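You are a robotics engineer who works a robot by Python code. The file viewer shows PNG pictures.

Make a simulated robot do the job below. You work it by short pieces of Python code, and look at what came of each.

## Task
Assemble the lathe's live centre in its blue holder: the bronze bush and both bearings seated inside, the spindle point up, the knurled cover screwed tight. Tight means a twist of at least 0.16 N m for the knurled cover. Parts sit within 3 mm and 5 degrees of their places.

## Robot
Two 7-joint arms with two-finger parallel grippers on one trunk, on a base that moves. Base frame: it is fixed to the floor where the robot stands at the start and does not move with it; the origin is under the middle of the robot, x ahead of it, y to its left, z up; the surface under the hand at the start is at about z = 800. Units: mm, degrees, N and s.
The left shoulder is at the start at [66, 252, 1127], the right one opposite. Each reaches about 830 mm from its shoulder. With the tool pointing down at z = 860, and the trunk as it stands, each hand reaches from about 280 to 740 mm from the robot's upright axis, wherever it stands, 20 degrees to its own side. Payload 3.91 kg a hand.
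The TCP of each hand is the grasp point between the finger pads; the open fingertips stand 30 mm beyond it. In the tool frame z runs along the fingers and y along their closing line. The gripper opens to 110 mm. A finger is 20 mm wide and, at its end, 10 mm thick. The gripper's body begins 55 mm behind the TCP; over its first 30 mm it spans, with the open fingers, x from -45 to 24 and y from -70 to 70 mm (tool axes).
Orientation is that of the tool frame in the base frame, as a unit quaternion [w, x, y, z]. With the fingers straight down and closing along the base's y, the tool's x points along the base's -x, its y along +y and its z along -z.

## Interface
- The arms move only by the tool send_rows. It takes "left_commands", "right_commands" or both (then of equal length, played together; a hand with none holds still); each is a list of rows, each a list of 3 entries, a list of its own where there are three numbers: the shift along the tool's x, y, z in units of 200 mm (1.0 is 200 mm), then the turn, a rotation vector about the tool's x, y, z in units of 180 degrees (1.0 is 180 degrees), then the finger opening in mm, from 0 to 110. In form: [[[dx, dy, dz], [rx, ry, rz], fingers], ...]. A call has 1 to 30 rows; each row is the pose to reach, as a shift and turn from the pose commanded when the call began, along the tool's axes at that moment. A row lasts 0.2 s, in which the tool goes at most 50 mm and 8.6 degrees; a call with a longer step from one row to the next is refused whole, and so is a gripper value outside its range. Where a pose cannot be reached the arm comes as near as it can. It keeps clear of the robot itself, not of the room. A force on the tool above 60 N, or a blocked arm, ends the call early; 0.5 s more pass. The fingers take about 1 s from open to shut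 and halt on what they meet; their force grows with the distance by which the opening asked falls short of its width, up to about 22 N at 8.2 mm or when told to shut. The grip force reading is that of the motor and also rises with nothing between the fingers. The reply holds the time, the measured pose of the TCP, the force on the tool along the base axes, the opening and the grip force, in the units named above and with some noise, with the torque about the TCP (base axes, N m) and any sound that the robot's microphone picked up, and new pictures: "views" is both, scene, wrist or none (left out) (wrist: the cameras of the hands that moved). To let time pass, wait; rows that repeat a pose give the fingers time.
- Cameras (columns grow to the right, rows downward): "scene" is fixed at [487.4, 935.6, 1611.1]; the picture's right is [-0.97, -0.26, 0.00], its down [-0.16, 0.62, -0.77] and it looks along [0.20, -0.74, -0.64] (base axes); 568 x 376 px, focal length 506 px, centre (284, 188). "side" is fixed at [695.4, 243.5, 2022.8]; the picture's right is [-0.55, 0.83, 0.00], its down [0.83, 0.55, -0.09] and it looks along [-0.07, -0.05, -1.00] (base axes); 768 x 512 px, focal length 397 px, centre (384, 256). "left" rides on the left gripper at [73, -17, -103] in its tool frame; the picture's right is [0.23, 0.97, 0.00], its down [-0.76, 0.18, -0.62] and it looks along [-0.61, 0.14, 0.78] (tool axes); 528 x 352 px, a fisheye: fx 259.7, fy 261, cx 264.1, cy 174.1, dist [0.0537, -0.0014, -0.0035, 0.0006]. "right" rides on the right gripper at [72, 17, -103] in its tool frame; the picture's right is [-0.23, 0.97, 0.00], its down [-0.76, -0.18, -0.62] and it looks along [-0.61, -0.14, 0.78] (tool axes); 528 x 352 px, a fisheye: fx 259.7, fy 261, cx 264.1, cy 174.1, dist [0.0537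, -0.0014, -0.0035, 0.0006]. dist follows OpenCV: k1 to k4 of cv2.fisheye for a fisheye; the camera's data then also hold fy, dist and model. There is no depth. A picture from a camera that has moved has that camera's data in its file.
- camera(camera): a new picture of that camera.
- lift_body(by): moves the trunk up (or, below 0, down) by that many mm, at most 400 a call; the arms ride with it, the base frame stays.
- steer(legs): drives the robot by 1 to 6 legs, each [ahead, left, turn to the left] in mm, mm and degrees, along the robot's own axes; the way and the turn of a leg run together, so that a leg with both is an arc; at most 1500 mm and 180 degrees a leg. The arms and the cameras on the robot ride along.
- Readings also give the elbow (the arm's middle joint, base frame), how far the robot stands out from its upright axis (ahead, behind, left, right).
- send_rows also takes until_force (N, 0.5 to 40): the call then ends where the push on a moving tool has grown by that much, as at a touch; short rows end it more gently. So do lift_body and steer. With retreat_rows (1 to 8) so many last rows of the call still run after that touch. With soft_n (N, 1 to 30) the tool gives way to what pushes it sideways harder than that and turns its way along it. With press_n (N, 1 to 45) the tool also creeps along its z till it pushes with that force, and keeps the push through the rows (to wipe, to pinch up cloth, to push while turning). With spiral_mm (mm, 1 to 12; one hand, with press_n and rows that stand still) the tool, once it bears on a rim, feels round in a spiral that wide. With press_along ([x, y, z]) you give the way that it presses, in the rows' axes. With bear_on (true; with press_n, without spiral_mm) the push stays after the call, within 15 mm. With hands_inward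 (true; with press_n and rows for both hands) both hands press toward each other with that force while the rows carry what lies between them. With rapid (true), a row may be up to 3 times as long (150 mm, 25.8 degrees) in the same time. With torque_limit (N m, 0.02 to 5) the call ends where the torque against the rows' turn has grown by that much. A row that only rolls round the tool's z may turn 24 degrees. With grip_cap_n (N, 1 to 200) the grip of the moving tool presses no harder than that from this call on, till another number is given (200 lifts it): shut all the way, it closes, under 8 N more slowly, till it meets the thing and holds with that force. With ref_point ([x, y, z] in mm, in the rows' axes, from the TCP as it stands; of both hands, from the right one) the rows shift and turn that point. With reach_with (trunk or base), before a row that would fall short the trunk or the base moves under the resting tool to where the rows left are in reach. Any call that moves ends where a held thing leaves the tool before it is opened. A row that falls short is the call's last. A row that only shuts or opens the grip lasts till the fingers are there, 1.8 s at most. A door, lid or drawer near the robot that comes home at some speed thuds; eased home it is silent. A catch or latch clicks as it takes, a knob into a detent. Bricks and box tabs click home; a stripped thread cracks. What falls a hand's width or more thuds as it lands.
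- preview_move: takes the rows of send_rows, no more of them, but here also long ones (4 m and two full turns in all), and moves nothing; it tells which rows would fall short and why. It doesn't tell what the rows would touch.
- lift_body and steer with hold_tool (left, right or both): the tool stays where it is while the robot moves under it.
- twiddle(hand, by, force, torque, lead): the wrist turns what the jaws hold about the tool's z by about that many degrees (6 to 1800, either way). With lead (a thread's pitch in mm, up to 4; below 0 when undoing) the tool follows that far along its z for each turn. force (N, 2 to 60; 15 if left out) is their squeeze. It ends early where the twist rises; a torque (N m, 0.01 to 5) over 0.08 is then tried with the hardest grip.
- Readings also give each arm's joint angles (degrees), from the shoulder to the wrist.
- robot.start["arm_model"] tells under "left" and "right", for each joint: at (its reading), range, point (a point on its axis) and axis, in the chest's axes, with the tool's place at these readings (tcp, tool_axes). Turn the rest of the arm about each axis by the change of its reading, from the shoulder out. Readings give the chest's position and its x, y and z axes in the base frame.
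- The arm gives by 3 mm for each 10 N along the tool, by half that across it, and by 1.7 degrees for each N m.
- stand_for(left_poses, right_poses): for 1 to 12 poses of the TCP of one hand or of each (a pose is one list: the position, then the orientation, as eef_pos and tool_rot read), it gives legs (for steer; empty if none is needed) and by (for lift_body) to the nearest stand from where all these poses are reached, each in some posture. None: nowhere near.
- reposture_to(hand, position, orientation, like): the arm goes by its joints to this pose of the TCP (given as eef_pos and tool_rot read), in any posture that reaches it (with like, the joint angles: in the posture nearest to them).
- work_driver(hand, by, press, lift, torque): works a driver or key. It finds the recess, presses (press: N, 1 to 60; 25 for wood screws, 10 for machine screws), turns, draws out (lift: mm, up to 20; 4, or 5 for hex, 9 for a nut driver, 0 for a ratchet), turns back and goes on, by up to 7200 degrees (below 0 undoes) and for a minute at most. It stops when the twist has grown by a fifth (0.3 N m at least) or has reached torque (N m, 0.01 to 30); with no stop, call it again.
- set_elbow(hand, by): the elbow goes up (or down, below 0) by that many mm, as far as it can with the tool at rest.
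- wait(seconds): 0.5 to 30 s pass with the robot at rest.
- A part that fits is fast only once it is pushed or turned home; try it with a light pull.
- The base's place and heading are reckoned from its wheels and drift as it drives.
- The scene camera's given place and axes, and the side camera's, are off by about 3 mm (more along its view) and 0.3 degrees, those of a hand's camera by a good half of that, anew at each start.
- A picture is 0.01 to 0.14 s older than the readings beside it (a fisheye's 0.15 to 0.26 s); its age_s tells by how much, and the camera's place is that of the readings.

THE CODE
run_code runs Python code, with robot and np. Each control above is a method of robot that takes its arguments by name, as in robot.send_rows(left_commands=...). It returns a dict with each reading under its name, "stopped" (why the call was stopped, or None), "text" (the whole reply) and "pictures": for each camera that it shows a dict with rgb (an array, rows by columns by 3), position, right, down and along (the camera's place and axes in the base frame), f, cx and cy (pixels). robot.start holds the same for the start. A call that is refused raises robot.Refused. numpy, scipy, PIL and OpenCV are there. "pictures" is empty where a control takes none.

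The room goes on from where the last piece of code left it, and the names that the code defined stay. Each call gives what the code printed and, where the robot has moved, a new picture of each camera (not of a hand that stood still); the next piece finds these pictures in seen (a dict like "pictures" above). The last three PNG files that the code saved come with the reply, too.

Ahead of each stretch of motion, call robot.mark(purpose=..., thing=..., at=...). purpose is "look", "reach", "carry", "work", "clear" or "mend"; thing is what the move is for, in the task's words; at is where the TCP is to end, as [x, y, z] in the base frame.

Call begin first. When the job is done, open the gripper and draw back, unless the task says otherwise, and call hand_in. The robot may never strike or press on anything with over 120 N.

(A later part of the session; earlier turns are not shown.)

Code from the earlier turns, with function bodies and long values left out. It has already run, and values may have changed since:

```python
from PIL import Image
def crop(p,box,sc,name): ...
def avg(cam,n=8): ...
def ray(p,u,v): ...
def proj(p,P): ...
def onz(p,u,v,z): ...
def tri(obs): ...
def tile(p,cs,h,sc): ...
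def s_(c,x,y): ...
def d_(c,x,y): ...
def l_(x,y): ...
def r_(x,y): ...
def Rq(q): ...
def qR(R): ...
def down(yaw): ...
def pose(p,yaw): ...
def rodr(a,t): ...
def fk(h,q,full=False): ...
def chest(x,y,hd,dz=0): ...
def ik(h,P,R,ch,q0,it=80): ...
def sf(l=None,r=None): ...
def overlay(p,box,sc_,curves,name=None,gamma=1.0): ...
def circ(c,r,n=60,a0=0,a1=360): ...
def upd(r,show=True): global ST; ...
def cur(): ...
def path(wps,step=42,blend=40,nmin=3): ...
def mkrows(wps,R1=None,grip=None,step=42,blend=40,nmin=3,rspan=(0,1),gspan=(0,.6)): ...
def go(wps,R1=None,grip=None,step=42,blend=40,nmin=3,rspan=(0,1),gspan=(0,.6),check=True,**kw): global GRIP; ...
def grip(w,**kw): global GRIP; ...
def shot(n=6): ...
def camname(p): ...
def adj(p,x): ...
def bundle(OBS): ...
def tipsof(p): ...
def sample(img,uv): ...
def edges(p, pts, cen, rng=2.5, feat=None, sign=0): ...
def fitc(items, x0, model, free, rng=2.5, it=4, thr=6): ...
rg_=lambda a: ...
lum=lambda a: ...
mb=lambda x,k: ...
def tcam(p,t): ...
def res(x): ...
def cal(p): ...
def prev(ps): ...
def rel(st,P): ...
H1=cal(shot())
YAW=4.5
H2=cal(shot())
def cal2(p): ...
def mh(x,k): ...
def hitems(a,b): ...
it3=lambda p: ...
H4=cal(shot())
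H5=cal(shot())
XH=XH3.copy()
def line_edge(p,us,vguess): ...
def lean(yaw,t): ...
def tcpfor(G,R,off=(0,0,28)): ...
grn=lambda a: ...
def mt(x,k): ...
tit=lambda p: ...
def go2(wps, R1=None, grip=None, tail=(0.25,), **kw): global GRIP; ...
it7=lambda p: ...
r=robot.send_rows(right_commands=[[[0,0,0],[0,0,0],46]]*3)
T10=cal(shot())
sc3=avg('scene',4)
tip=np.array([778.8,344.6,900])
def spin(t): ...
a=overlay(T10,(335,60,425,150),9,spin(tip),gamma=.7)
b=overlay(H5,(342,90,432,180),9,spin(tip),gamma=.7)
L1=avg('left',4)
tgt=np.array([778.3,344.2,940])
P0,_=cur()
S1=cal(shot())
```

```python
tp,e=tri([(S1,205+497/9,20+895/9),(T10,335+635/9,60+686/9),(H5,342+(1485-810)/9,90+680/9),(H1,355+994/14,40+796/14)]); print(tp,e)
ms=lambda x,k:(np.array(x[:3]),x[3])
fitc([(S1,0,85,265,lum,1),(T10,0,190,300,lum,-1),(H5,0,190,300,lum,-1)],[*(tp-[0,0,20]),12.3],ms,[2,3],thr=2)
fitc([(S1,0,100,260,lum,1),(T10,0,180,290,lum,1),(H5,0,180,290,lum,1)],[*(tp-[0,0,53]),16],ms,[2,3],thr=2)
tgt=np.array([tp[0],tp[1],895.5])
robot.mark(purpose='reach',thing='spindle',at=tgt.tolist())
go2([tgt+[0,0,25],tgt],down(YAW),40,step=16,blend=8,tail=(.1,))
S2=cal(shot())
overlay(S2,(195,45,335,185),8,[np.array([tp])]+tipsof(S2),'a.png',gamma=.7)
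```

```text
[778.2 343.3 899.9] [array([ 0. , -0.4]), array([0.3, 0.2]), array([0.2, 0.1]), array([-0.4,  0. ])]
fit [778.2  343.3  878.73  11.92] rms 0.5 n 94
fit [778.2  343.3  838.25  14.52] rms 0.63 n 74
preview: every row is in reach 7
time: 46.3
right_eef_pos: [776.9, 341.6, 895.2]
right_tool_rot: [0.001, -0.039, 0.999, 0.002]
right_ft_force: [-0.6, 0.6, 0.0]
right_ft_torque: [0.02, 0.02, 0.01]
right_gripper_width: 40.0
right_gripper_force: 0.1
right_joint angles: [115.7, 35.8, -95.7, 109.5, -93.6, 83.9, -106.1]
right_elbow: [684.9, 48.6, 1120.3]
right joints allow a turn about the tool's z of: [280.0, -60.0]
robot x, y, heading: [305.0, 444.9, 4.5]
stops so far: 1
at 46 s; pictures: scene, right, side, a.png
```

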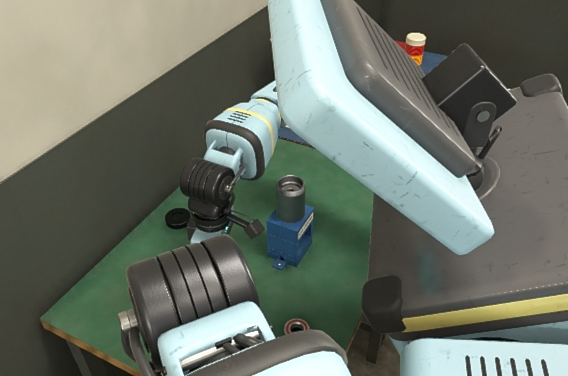

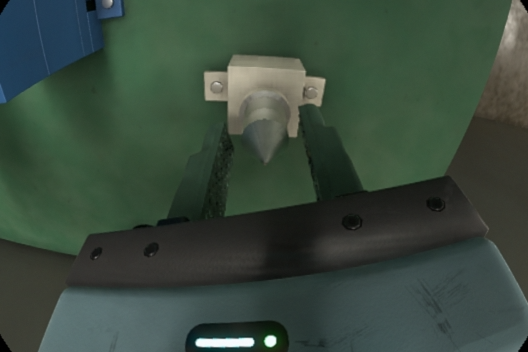

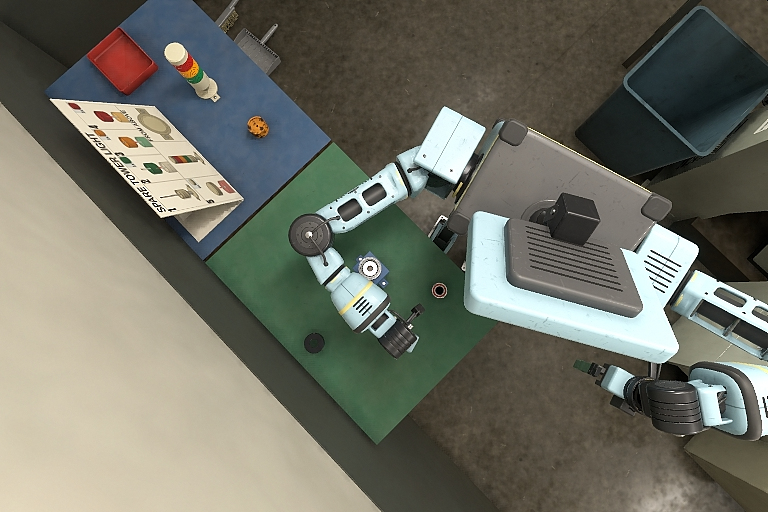

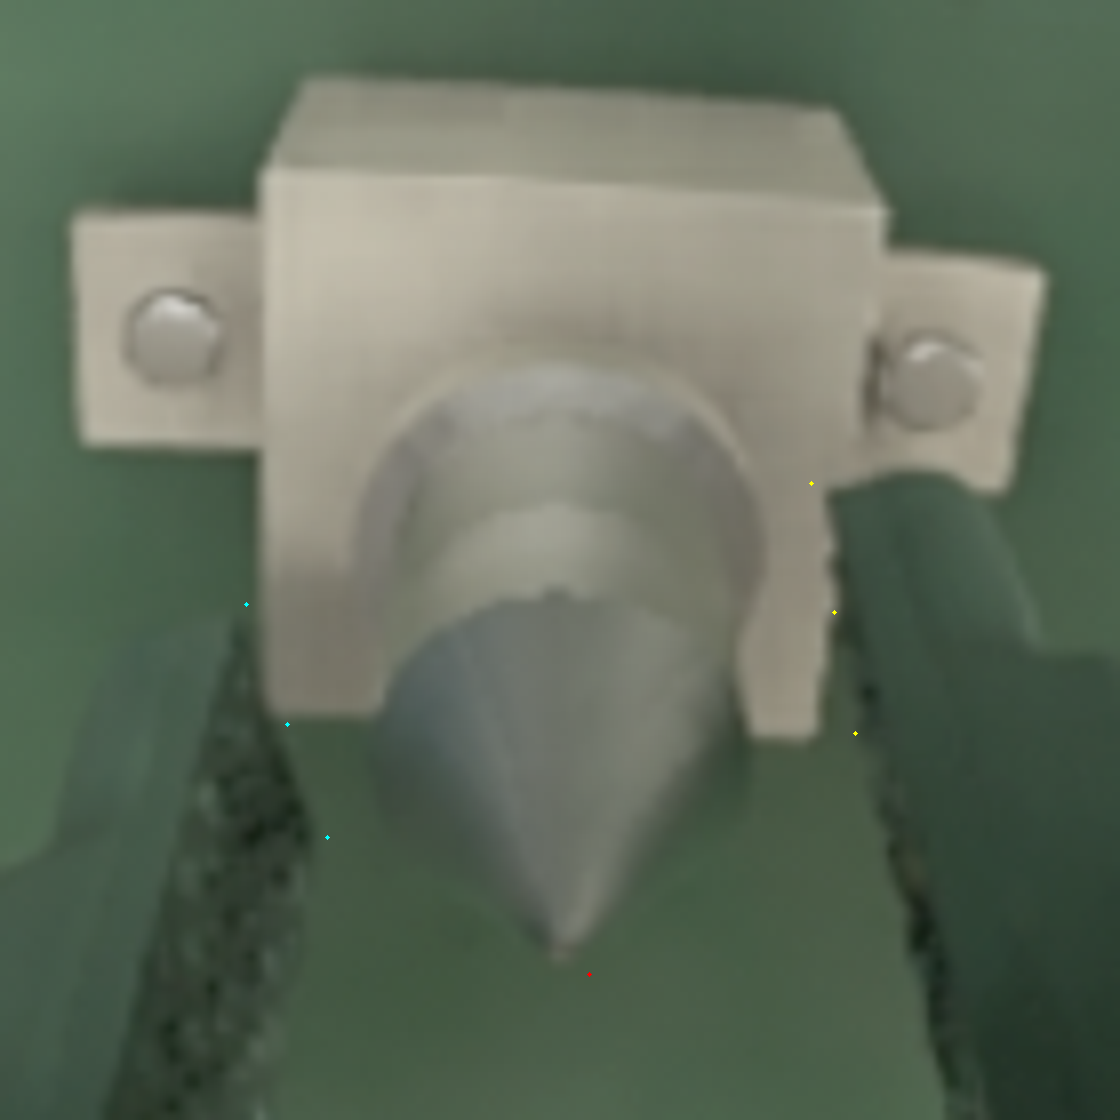

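```python
print(proj(S2,S2['P']+S2['R'].apply([0,0,-4.7])))
grip(0)
S3=cal(shot())
overlay(S3,(195,45,335,185),8,[np.array([tp]),np.array([S3['P']+S3['R'].apply([0,0,-4.7])]),circ([*S3['P'][:2],879],12.3),circ([*S3['P'][:2],846],16)],'a.png',gamma=.7)
```

```text
[[264.58938711 164.99521449]]
time: 46.9
right_eef_pos: [776.9, 341.5, 895.2]
right_tool_rot: [0.001, -0.039, 0.999, 0.002]
right_ft_force: [0.0, -0.3, 0.6]
right_mean force: [-0.12, 0.03, 0.02]
right_ft_torque: [-0.04, -0.02, 0.0]
right_gripper_width: 24.4
right_gripper_force: 21.9
right_joint angles: [115.7, 35.8, -95.7, 109.6, -93.6, 83.9, -106.1]
right_elbow: [684.9, 48.6, 1120.3]
right joints allow a turn about the tool's z of: [280.0, -60.0]
robot x, y, heading: [305.0, 444.9, 4.5]
stops so far: 1
at 47 s; pictures: scene, right, side, a.png
```

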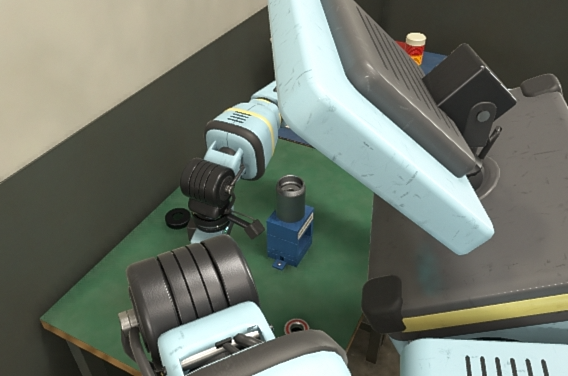

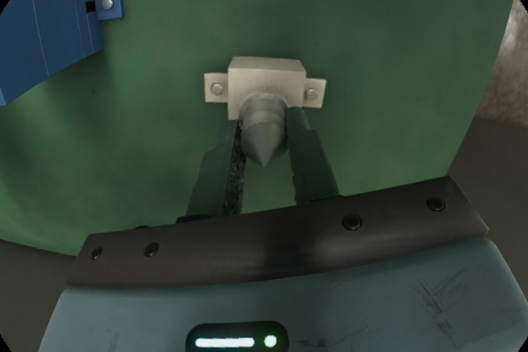

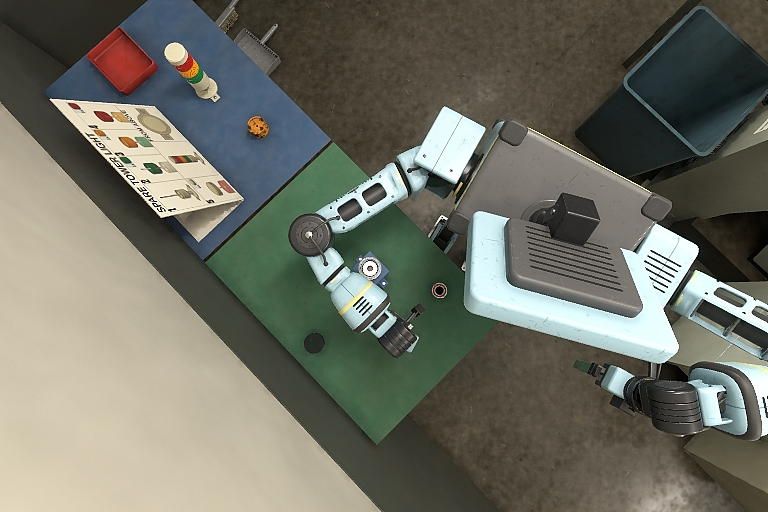

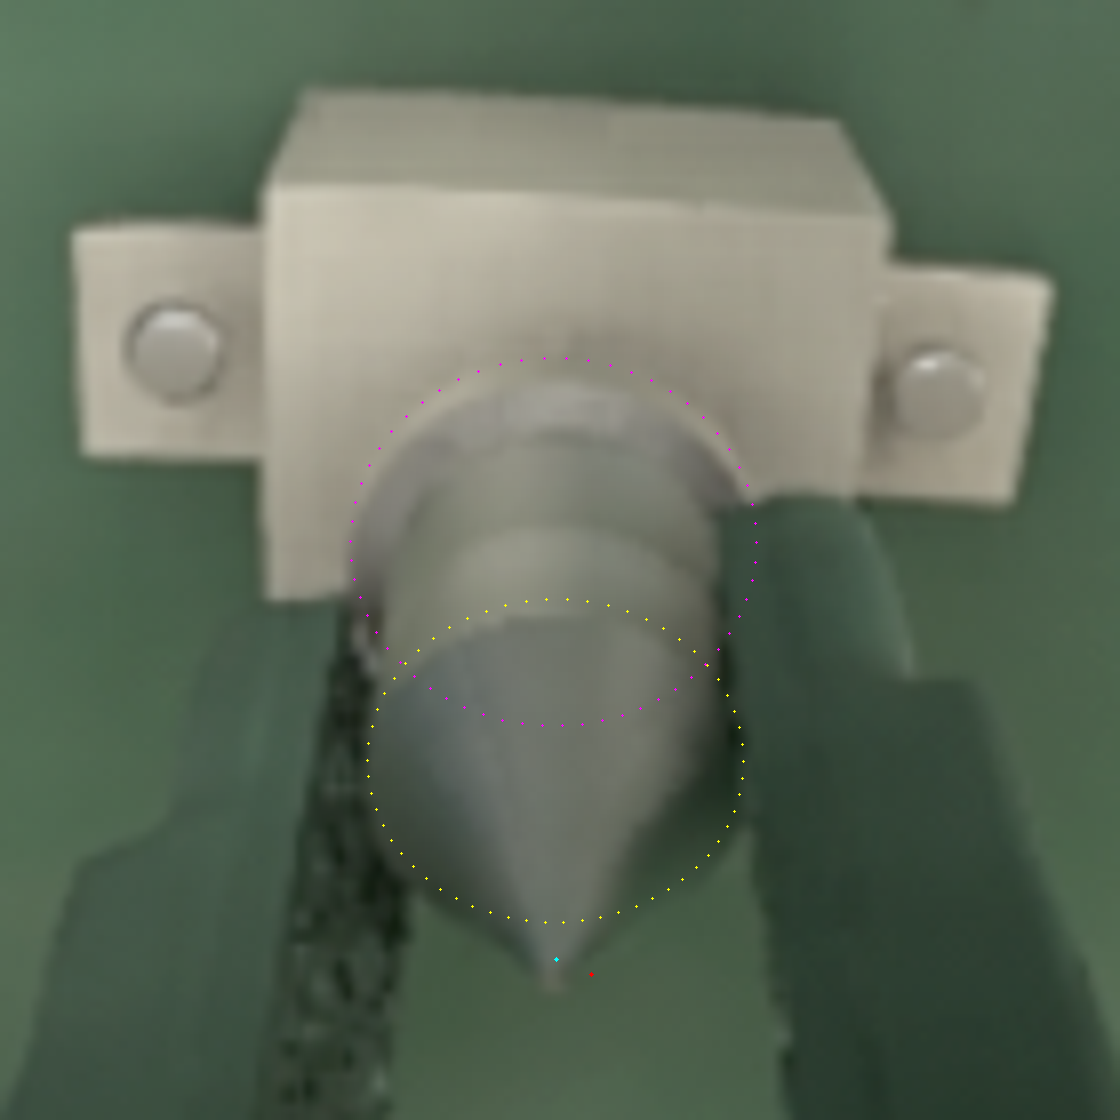

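```python
P0,_=cur(); tgt=np.array([672.0,190.8,1094])
robot.mark(purpose='carry',thing='spindle',at=tgt.tolist())
wps=[P0+[0,0,100],[725,268,1100],tgt+[0,0,12],tgt]
rows=mkrows(wps,None,None,step=32,blend=35); print([np.round(np.array(r[0])*200,1).tolist() for r in rows])
go2(wps,None,None,step=32,blend=35,tail=(.3,.03))
S4=cal(shot())
overlay(S4,(195,35,335,175),8,[circ(*mh(XH,'rim')),circ(XH[:3]-[0,0,20],8.5)],'a.png',gamma=.7)
sc4=avg('scene',6); crop(sc4,(262,130,322,205),14,'c.png')
```

```text
[[-0.0, 0.0, -6.8], [-0.1, 0.1, -23.4], [-0.1, 0.2, -49.6], [0.4, -0.4, -78.8], [5.8, -6.9, -106.6], [16.4, -19.6, -130.6], [28.5, -34.1, -152.8], [40.6, -48.7, -175.0], [54.2, -65.1, -194.8], [71.2, -85.9, -205.9], [89.4, -108.5, -208.7], [105.9, -128.9, -209.9], [115.7, -141.1, -206.4], [115.9, -141.3, -199.6]]
preview: every row is in reach 16
time: 50.2
right_eef_pos: [671.6, 191.8, 1095.1]
right_tool_rot: [-0.001, -0.039, 0.999, -0.002]
right_ft_force: [-0.7, -0.1, -2.3]
right_ft_torque: [0.04, 0.02, 0.0]
right_gripper_width: 24.4
right_gripper_force: 22.1
right_joint angles: [136.0, 64.8, -78.9, 130.0, -65.1, 105.9, -110.6]
right_elbow: [563.9, -79.1, 1190.8]
right joints allow a turn about the tool's z of: [290.0, -60.0]
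robot x, y, heading: [305.0, 444.9, 4.5]
stops so far: 1
at 50 s; pictures: scene, right, side, a.png, c.png
```

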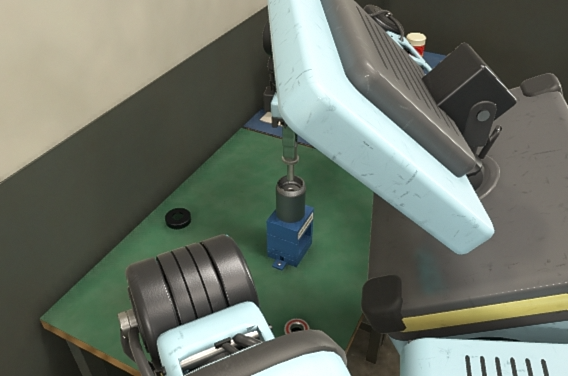

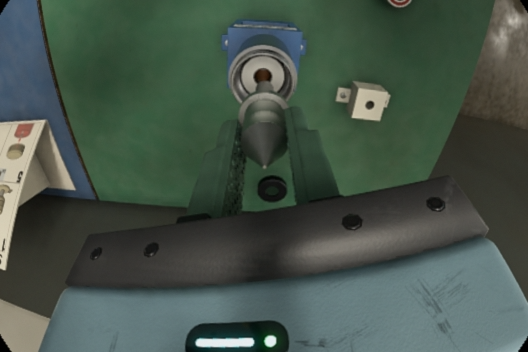

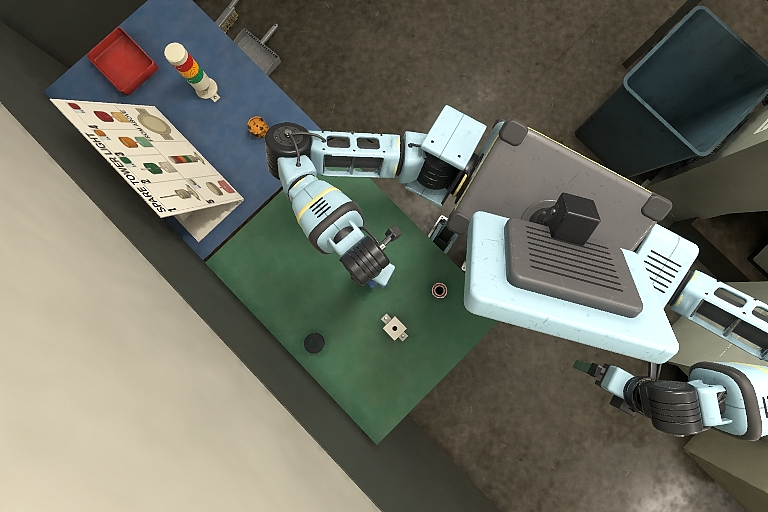

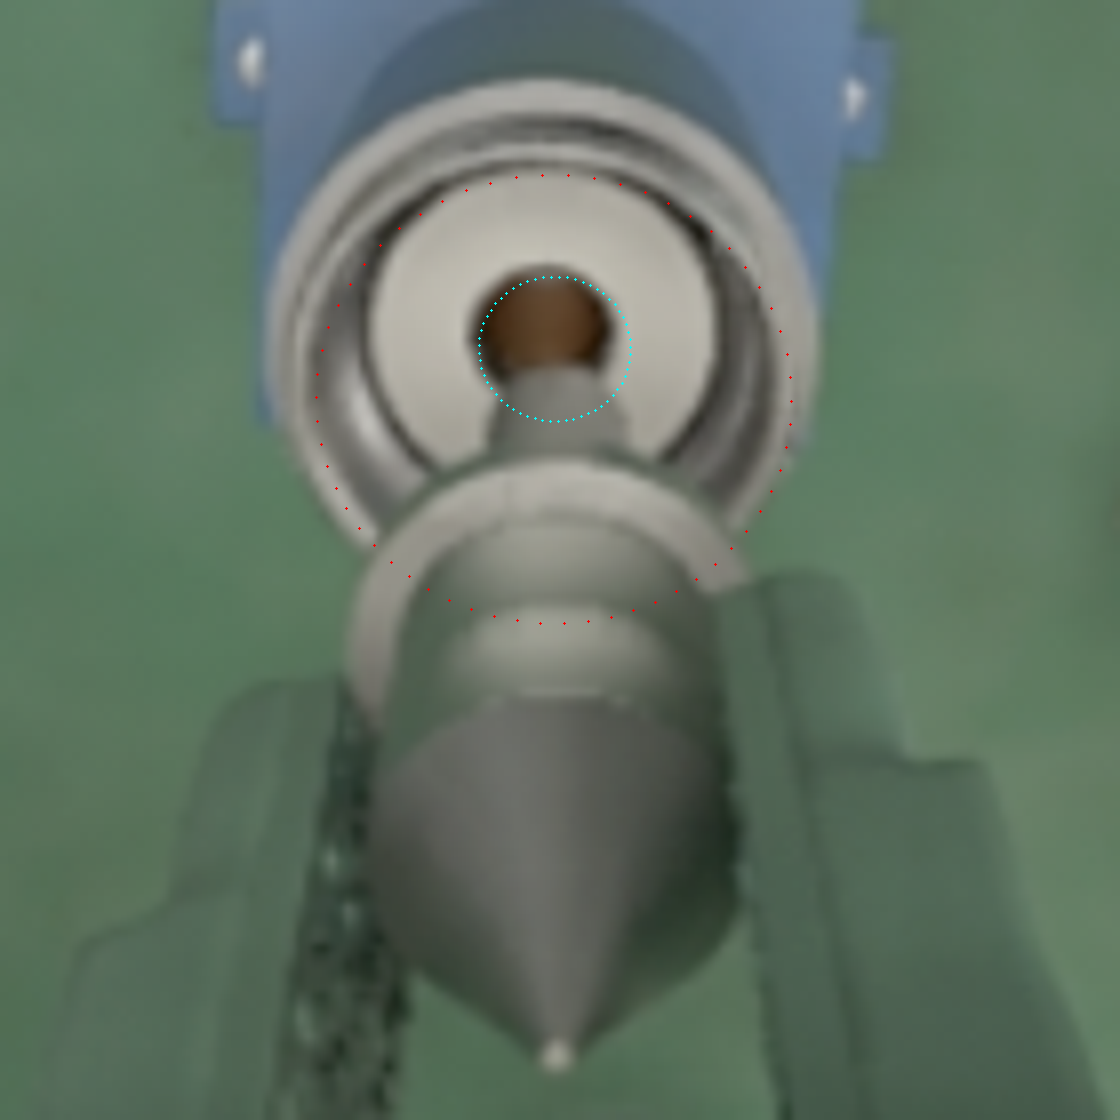

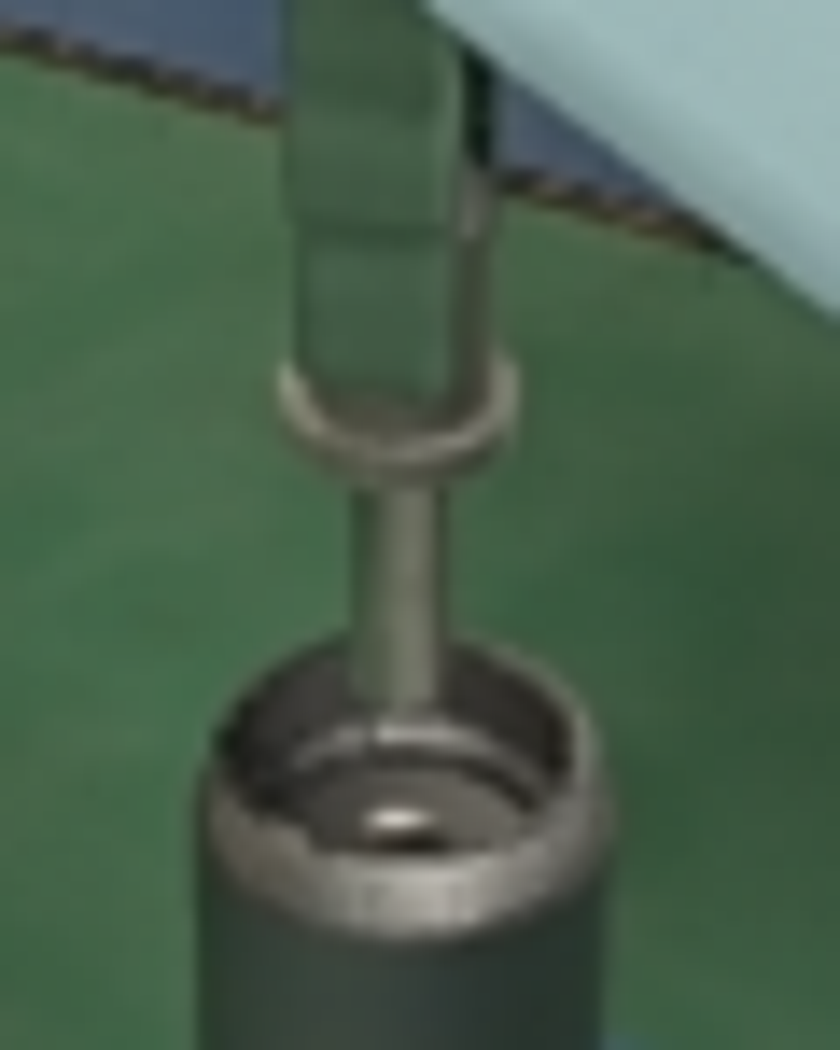

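```python
def mh2(x,k):
    if k=='thr': return np.array([x[0],x[1],x[2]-20.5]),19.3
    return mh(x,k)
it4=lambda p:[(p,'rim',70,300,lum,1),(p,'sh',90,255,lum,-1)]
xh=fitc(it4(S4),XH,mh,[0,1],rng=2.5,thr=3)
xh_=fitc(it4(S4),XH,mh,[0,1,2],rng=2.5,thr=3)
xthr=fitc([(S4,0,45,130,lum,-1),(S4,0,215,300,lum,-1)],[xh[0],xh[1],967,19.3],ms,[0,1,3],thr=3)
P=S4['P']
for dz in (4.7,5.5): print('tip',S4['R'].inv().apply(onz(S4,195+556/8,35+1056/8,P[2]+dz)-P))
for dz in (47,49,51):
    x=fitc([(S4,0,105,280,lum,-1)],[P[0]+1.3,P[1],P[2]-dz,16],ms,[0,1,3],thr=3); print('collar',S4['R'].inv().apply(x[:3]-P))
for dz in (88,92,95): print('tail near edge',onz(S4,195+557/8,35+363/8,P[2]-dz)+[6.7,-1.4,0])
print(P+S4['R'].apply([-1.3,0,92]))
```

```text
fit [671.57 189.71 987.6   24.64  12.07  30.15  29.31  13.04  20.35  68.55
  10.96  16.64  24.66] rms 0.28 n 93
fit [672.08 189.64 984.59  24.64  12.07  30.15  29.31  13.04  20.35  68.55
  10.96  16.64  24.66] rms 0.35 n 98
fit [671.55 189.69 967.    19.21] rms 0.13 n 42
tip [-1.10397484 -0.29830807 -4.7012568 ]
tip [-0.51785168 -0.16204167 -5.50053583]
fit [ 672.9   191.48 1048.1    16.33] rms 0.22 n 43
collar [-1.37408437 -0.23945144 46.99844764]
fit [ 673.89  191.32 1046.1    16.56] rms 0.21 n 43
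collar [-2.35228459 -0.46241438 48.99723358]
fit [ 674.88  191.17 1044.1    16.79] rms 0.21 n 43
collar [-3.33028342 -0.67950895 50.99599695]
tail near edge [ 668.95872724  191.46743083 1007.1       ]
tail near edge [ 670.24356766  191.25693261 1003.1       ]
tail near edge [ 671.20719798  191.09905894 1000.1       ]
[ 672.72649673  191.52635597 1003.09811891]
at 50 s; pictures: none, as the robot has not moved
```

```python
P0,_=cur(); tgt=np.array([P0[0]+.2,P0[1]-1.2,1019.5])
robot.mark(purpose='carry',thing='spindle',at=tgt.tolist())
go2([[tgt[0],tgt[1],1085],tgt],None,None,step=5,blend=3,until_force=6,tail=())
S5=cal(shot())
overlay(S5,(195,45,335,185),8,[circ(*mh(XH,'rim'))],'a.png',gamma=.7)
sc4=avg('scene',6); crop(sc4,(262,140,322,215),14,'c.png')
```

```text
preview: every row is in reach 18
time: 54.3
right_eef_pos: [674.6, 191.7, 1019.1]
right_tool_rot: [-0.001, -0.039, 0.999, -0.002]
right_ft_force: [0.0, 0.5, -1.9]
right_ft_torque: [-0.03, 0.0, -0.01]
right_gripper_width: 24.2
right_gripper_force: 22.0
right_joint angles: [128.6, 68.2, -85.2, 135.6, -76.0, 97.8, -111.5]
right_elbow: [558.4, -88.9, 1159.8]
right joints allow a turn about the tool's z of: [280.0, -60.0]
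robot x, y, heading: [305.0, 444.9, 4.5]
stops so far: 1
at 54 s; pictures: scene, right, side, a.png, c.png
```

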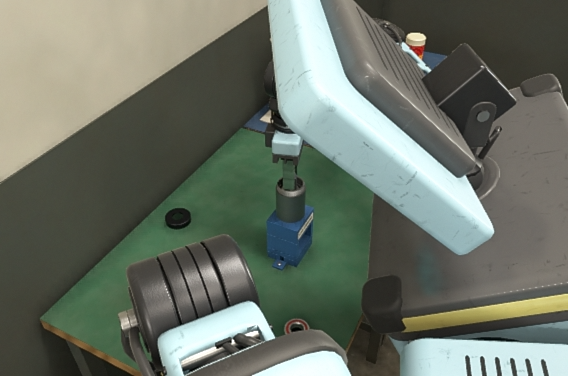

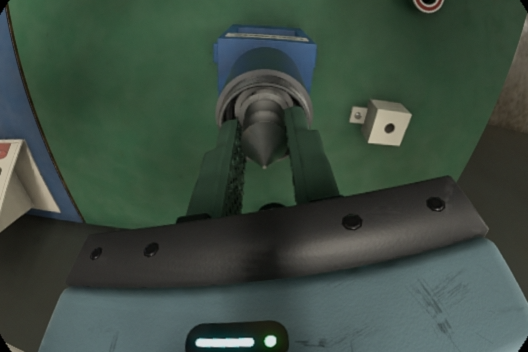

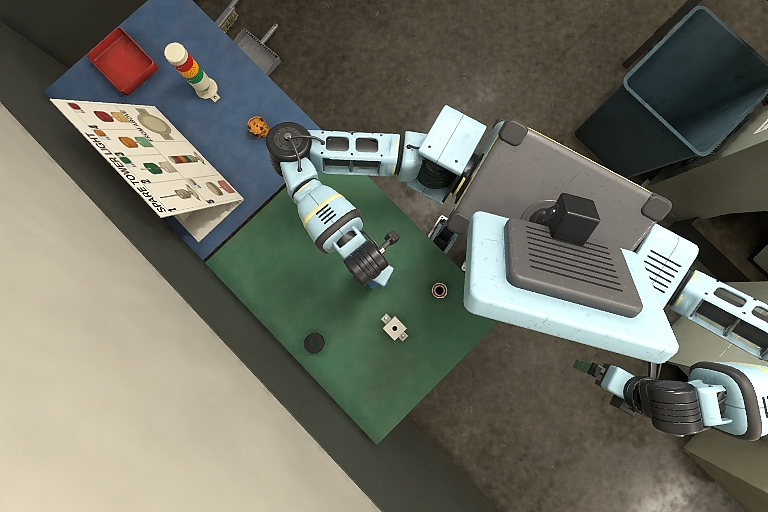

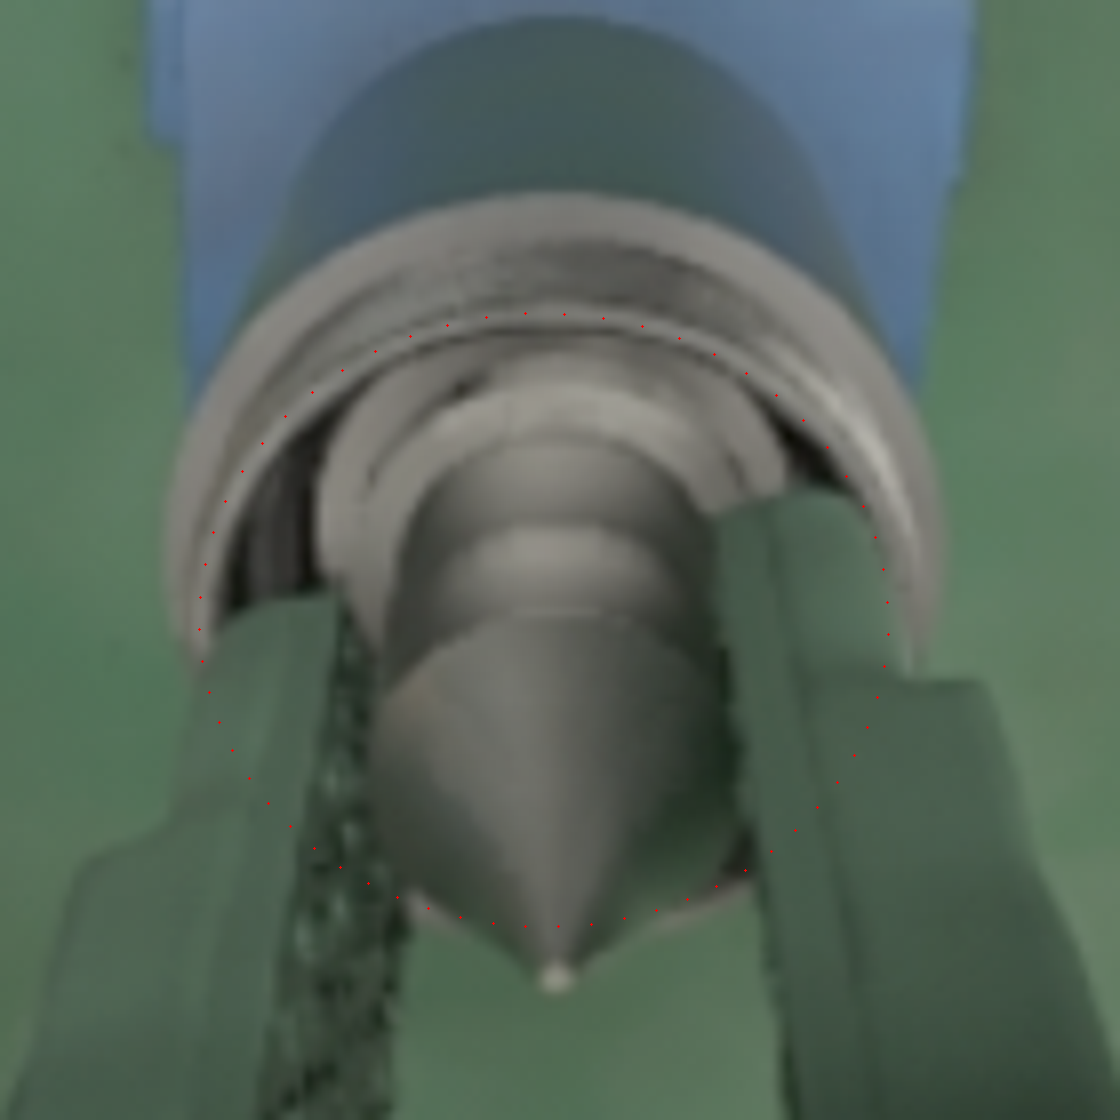

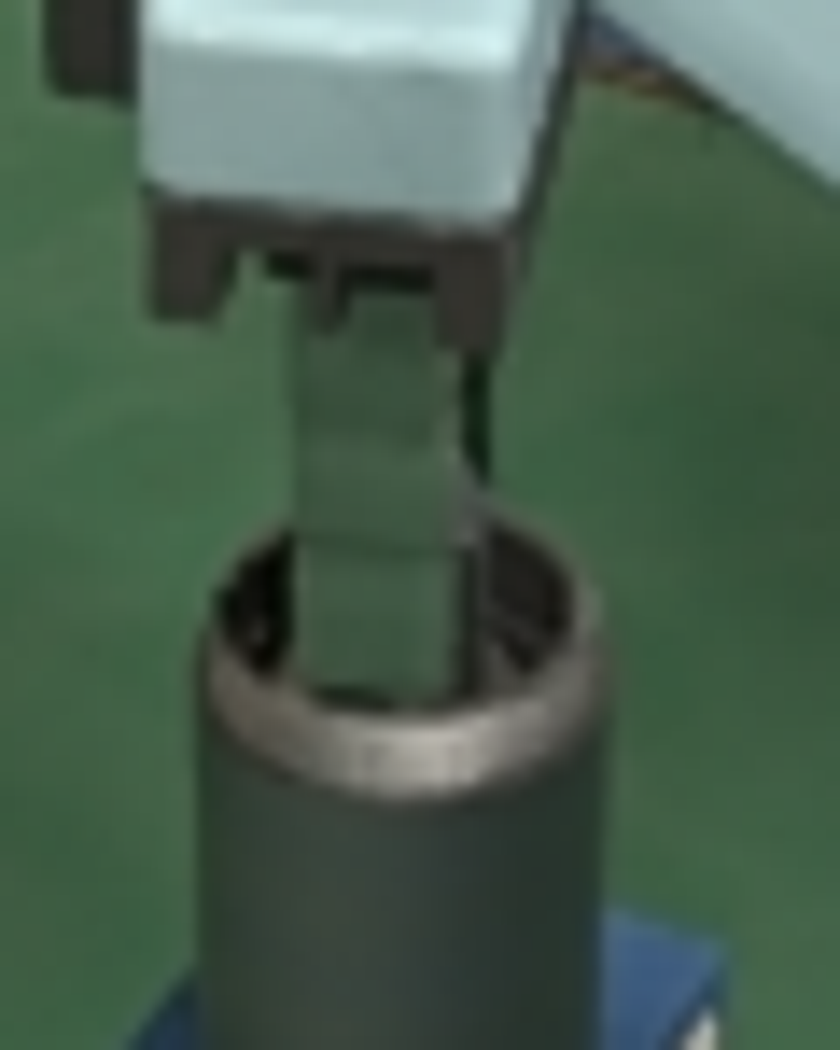

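```python
robot.mark(purpose='clear',thing='spindle',at=cur()[0].tolist())
r=robot.send_rows(right_commands=[[[0,0,0],[0,0,0],62]]); GRIP=62; upd(r)
S6=cal(shot())
xh=fitc([(S6,'rim',70,290,lum,1),(S6,'sh',100,255,lum,-1)],[674.8,191.5,*XH[2:]],mh,[0,1],rng=2.5,thr=3)
overlay(S6,(195,45,335,185),8,[circ(*mh(xh,'rim')),circ(xh[:3]-[0,0,15],16),np.array([xh[:3]+[0,0,d] for d in (30,35,40)])],'a.png',gamma=.7)
sc4=avg('scene',6); crop(sc4,(262,140,322,215),14,'c.png')
sd4=avg('side',4)
print('ball',onz(H2,412,-1,811),onz(H4,433,1,811))
BL=np.array([608.3,396.0])
for y in (4.5,25,45):
    print(y,prev([([674.6,191.7,1070],down(4.5)),([700,290,1050],down(y)),([660,390,930],down(y)),([*BL,862],down(y)),([*BL,833],down(y))]))
```

```text
time: 55.0
right_eef_pos: [674.6, 191.7, 1019.1]
right_tool_rot: [-0.001, -0.039, 0.999, -0.002]
right_ft_force: [0.2, -0.4, 0.0]
right_mean force: [0.31, -0.1, -0.49]
right_ft_torque: [-0.03, 0.0, 0.0]
right_gripper_width: 62.0
right_gripper_force: 0.0
right_joint angles: [128.6, 68.2, -85.2, 135.6, -76.0, 97.8, -111.5]
right_elbow: [558.5, -87.6, 1163.1]
right joints allow a turn about the tool's z of: [280.0, -60.0]
robot x, y, heading: [305.0, 444.9, 4.5]
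stops so far: 1
fit [674.34 191.5  987.6   24.64  12.07  30.15  29.31  13.04  20.35  68.55
  10.96  16.64  24.66] rms 0.28 n 93
ball [617.22156618 394.70934284 811.        ] [616.2006083 393.6454088 811.       ]
4.5 every row is in reach
25 every row is in reach
45 every row is in reach
at 55 s; pictures: scene, right, side, a.png, c.png
```

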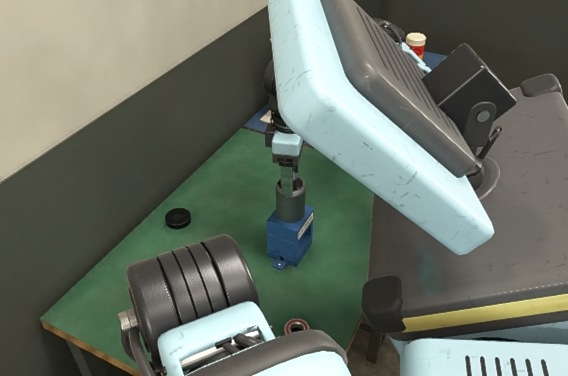

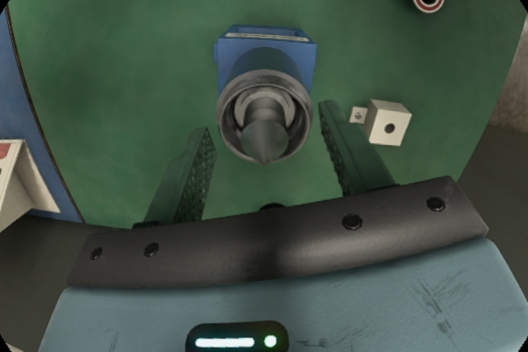

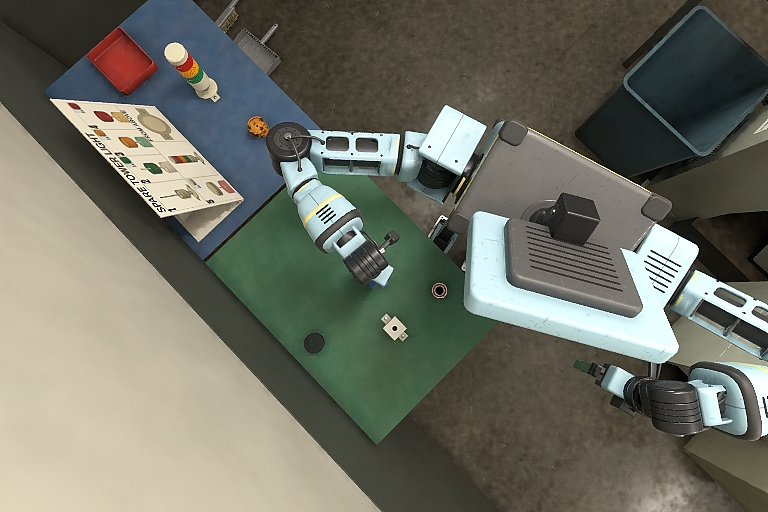

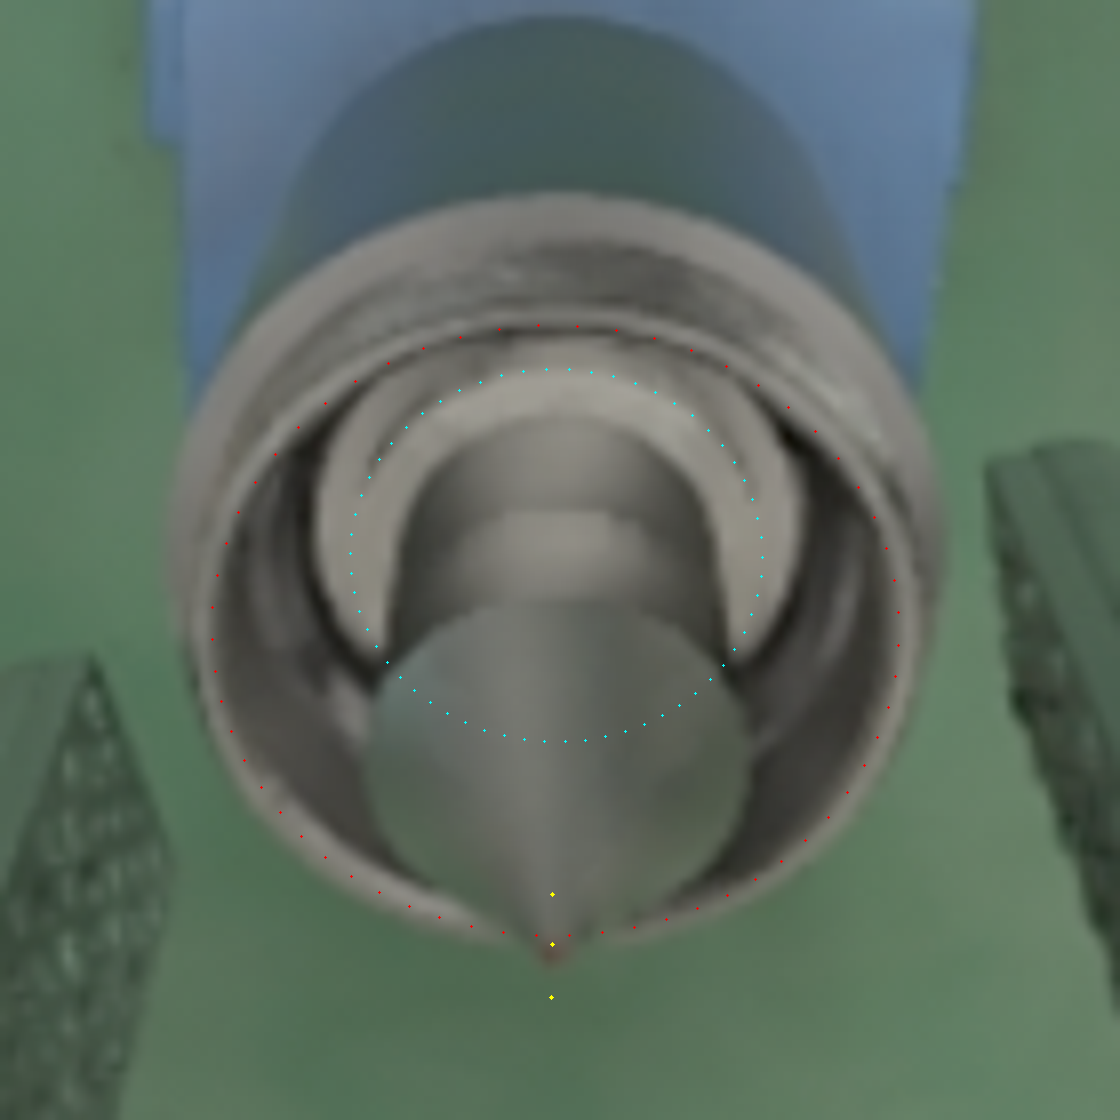

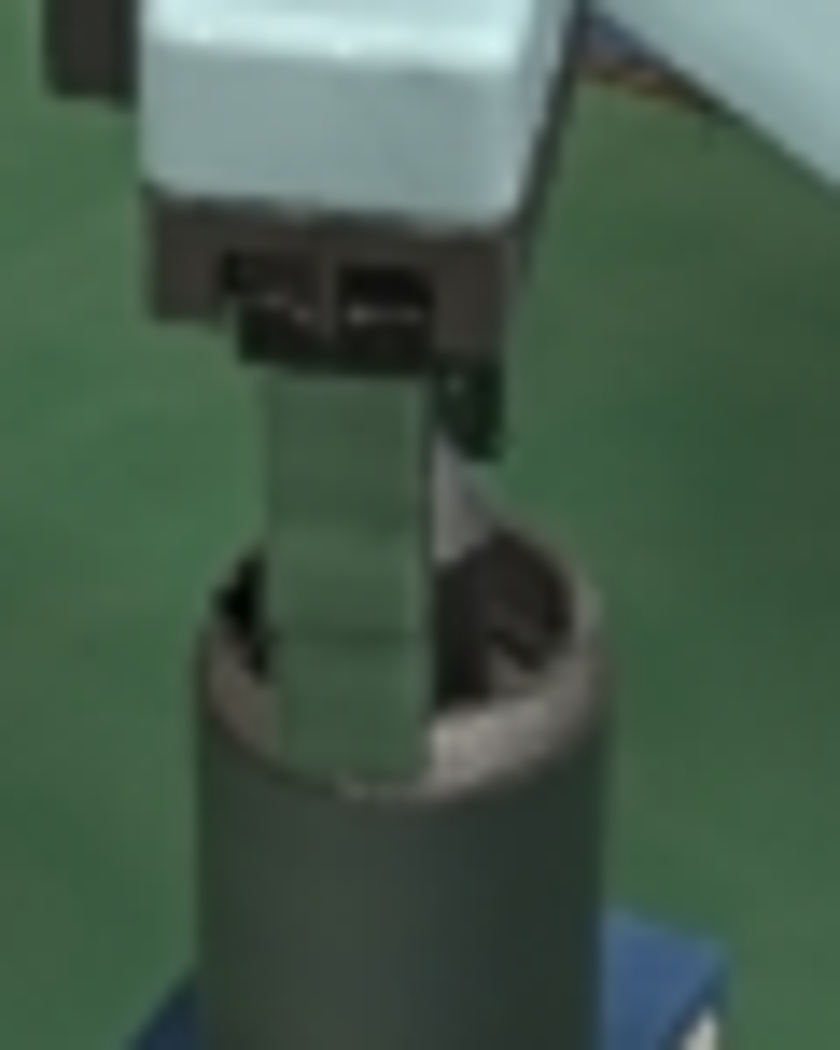

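```python
P0,_=cur(); tgt=np.array([*BL,857])
robot.mark(purpose='reach',thing='ball bearing',at=[*BL.tolist(),835])
go2([P0+[0,0,62],[680,290,1055],[622,390,930],tgt+[0,0,20],tgt],down(YAW),64,step=36,blend=22,tail=(.3,.03))
K1=cal(shot())
overlay(K1,(200,45,330,165),9,[circ([*BL,811],23.5),circ([*BL,812],12.5),circ([*BL,801],23.5)],'a.png',gamma=.8)
```

```text
preview: every row is in reach 16
time: 58.5
right_eef_pos: [608.7, 396.2, 859.1]
right_tool_rot: [0.001, -0.039, 0.999, 0.001]
right_ft_force: [0.4, 0.3, 0.8]
right_ft_torque: [0.02, -0.02, 0.0]
right_gripper_width: 62.0
right_gripper_force: 0.0
right_joint angles: [113.0, 24.6, -103.3, 133.5, -103.6, 81.8, -69.7]
right_elbow: [707.1, 108.5, 1097.9]
right joints allow a turn about the tool's z of: [250.0, -100.0]
robot x, y, heading: [305.0, 444.9, 4.5]
stops so far: 1
at 59 s; pictures: scene, right, side, a.png
```

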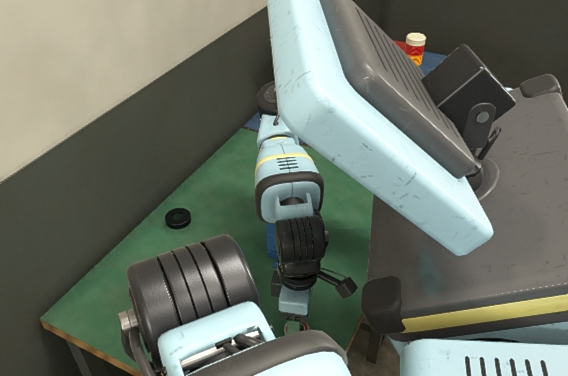

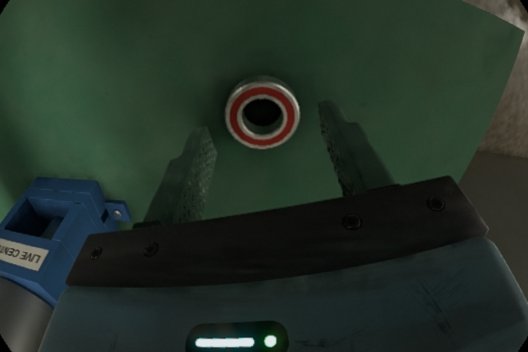

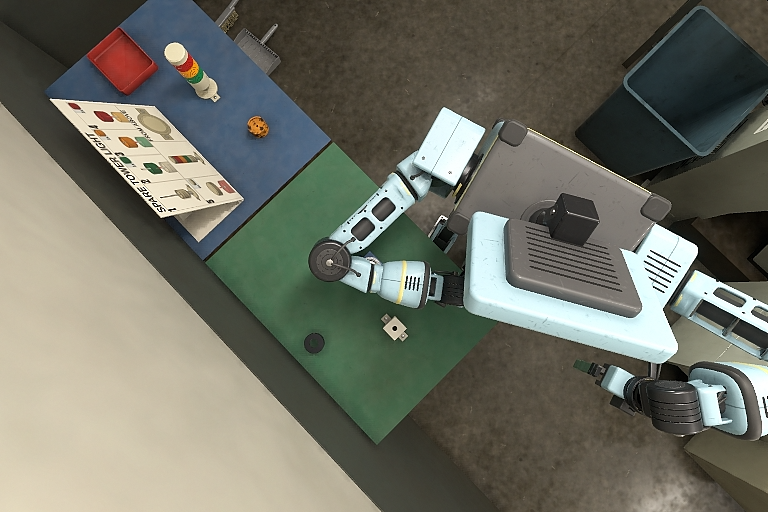

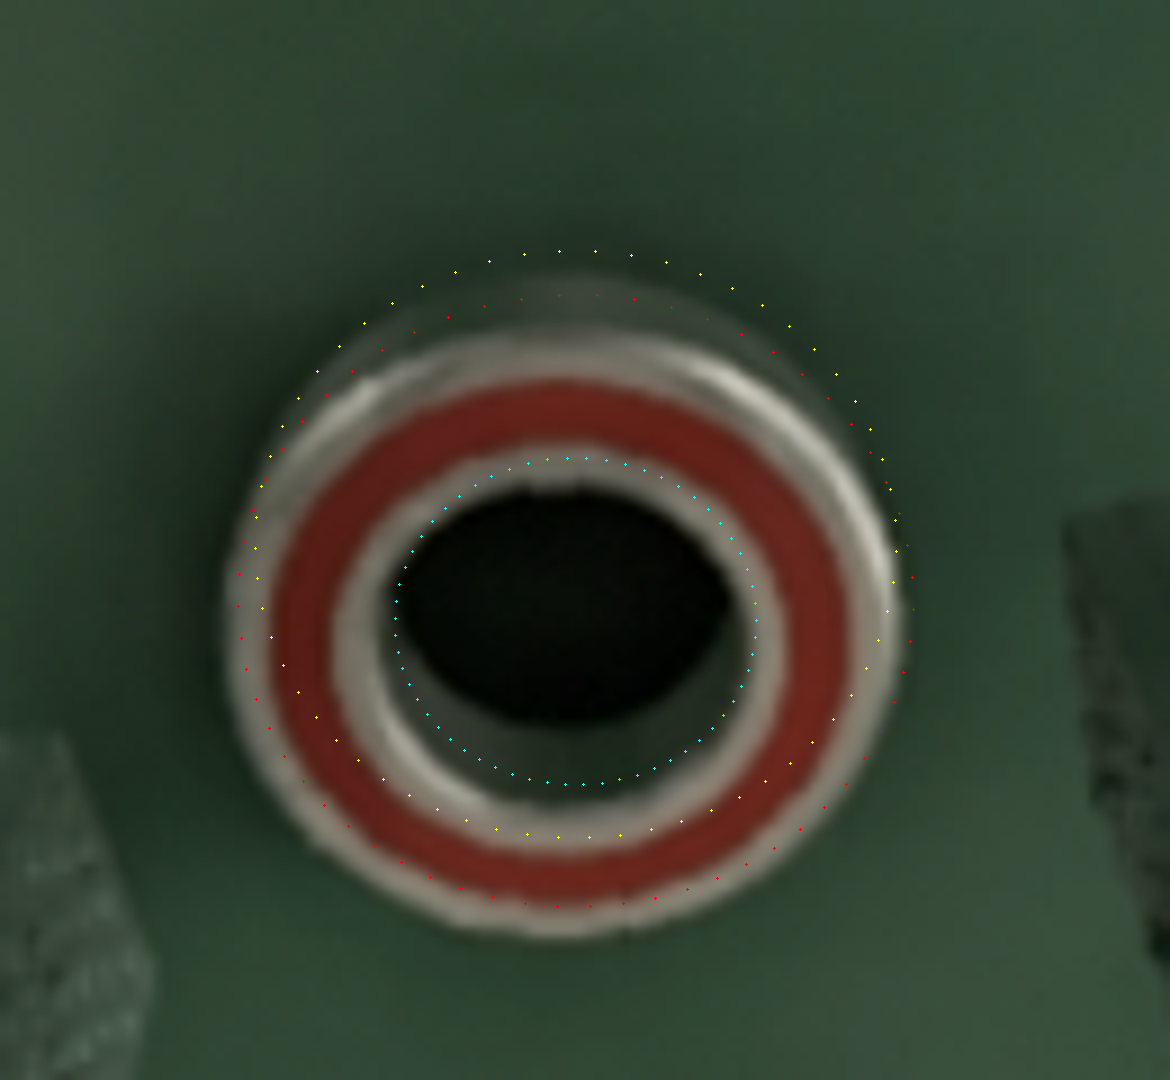

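```python
GRIP=62
robot.mark(purpose='reach',thing='ball bearing',at=[*BL.tolist(),835])
upd(robot.set_elbow(hand='right',by=50))
K2=cal(shot())
def mk_(x,k): return {'ro':(np.array(x[:3]),x[3]),'ri':(np.array(x[:3]),x[4]),'out':(np.array([x[0],x[1],x[2]-1]),x[5])}[k]
kit=lambda p:[(p,'ro',0,360,rg_,-1),(p,'ri',0,360,rg_,1),(p,'out',-110,110,lum,-1)]
for z in (810,812,814):
    c=onz(K2,262.2,116.8,z); xk=fitc(kit(K2),[*c,20.2,15.7,23.5],mk_,[0,1,3,4,5],rng=3,thr=3)
overlay(K2,(200,45,330,165),9,[circ(*mk_(xk,k)) for k in('ro','ri','out')],'a.png',gamma=.8)
```

```text
time: 59.4
right_eef_pos: [609.0, 396.4, 859.5]
right_tool_rot: [0.002, -0.039, 0.999, 0.001]
right_ft_force: [0.2, -0.5, -0.6]
right_ft_torque: [-0.02, -0.06, -0.02]
right_gripper_width: 62.0
right_gripper_force: 0.0
right_joint angles: [122.3, 21.9, -111.7, 133.5, -100.9, 72.5, -67.6]
right_elbow: [713.5, 124.7, 1145.9]
robot x, y, heading: [305.0, 444.9, 4.5]
stops so far: 1
fit [612.4  394.4  810.    20.87  16.27  24.25] rms 0.23 n 235
fit [611.41 394.56 812.    20.61  16.06  23.92] rms 0.22 n 235
fit [610.42 394.73 814.    20.32  15.83  23.62] rms 0.22 n 235
at 59 s; pictures: scene, side, a.png
```

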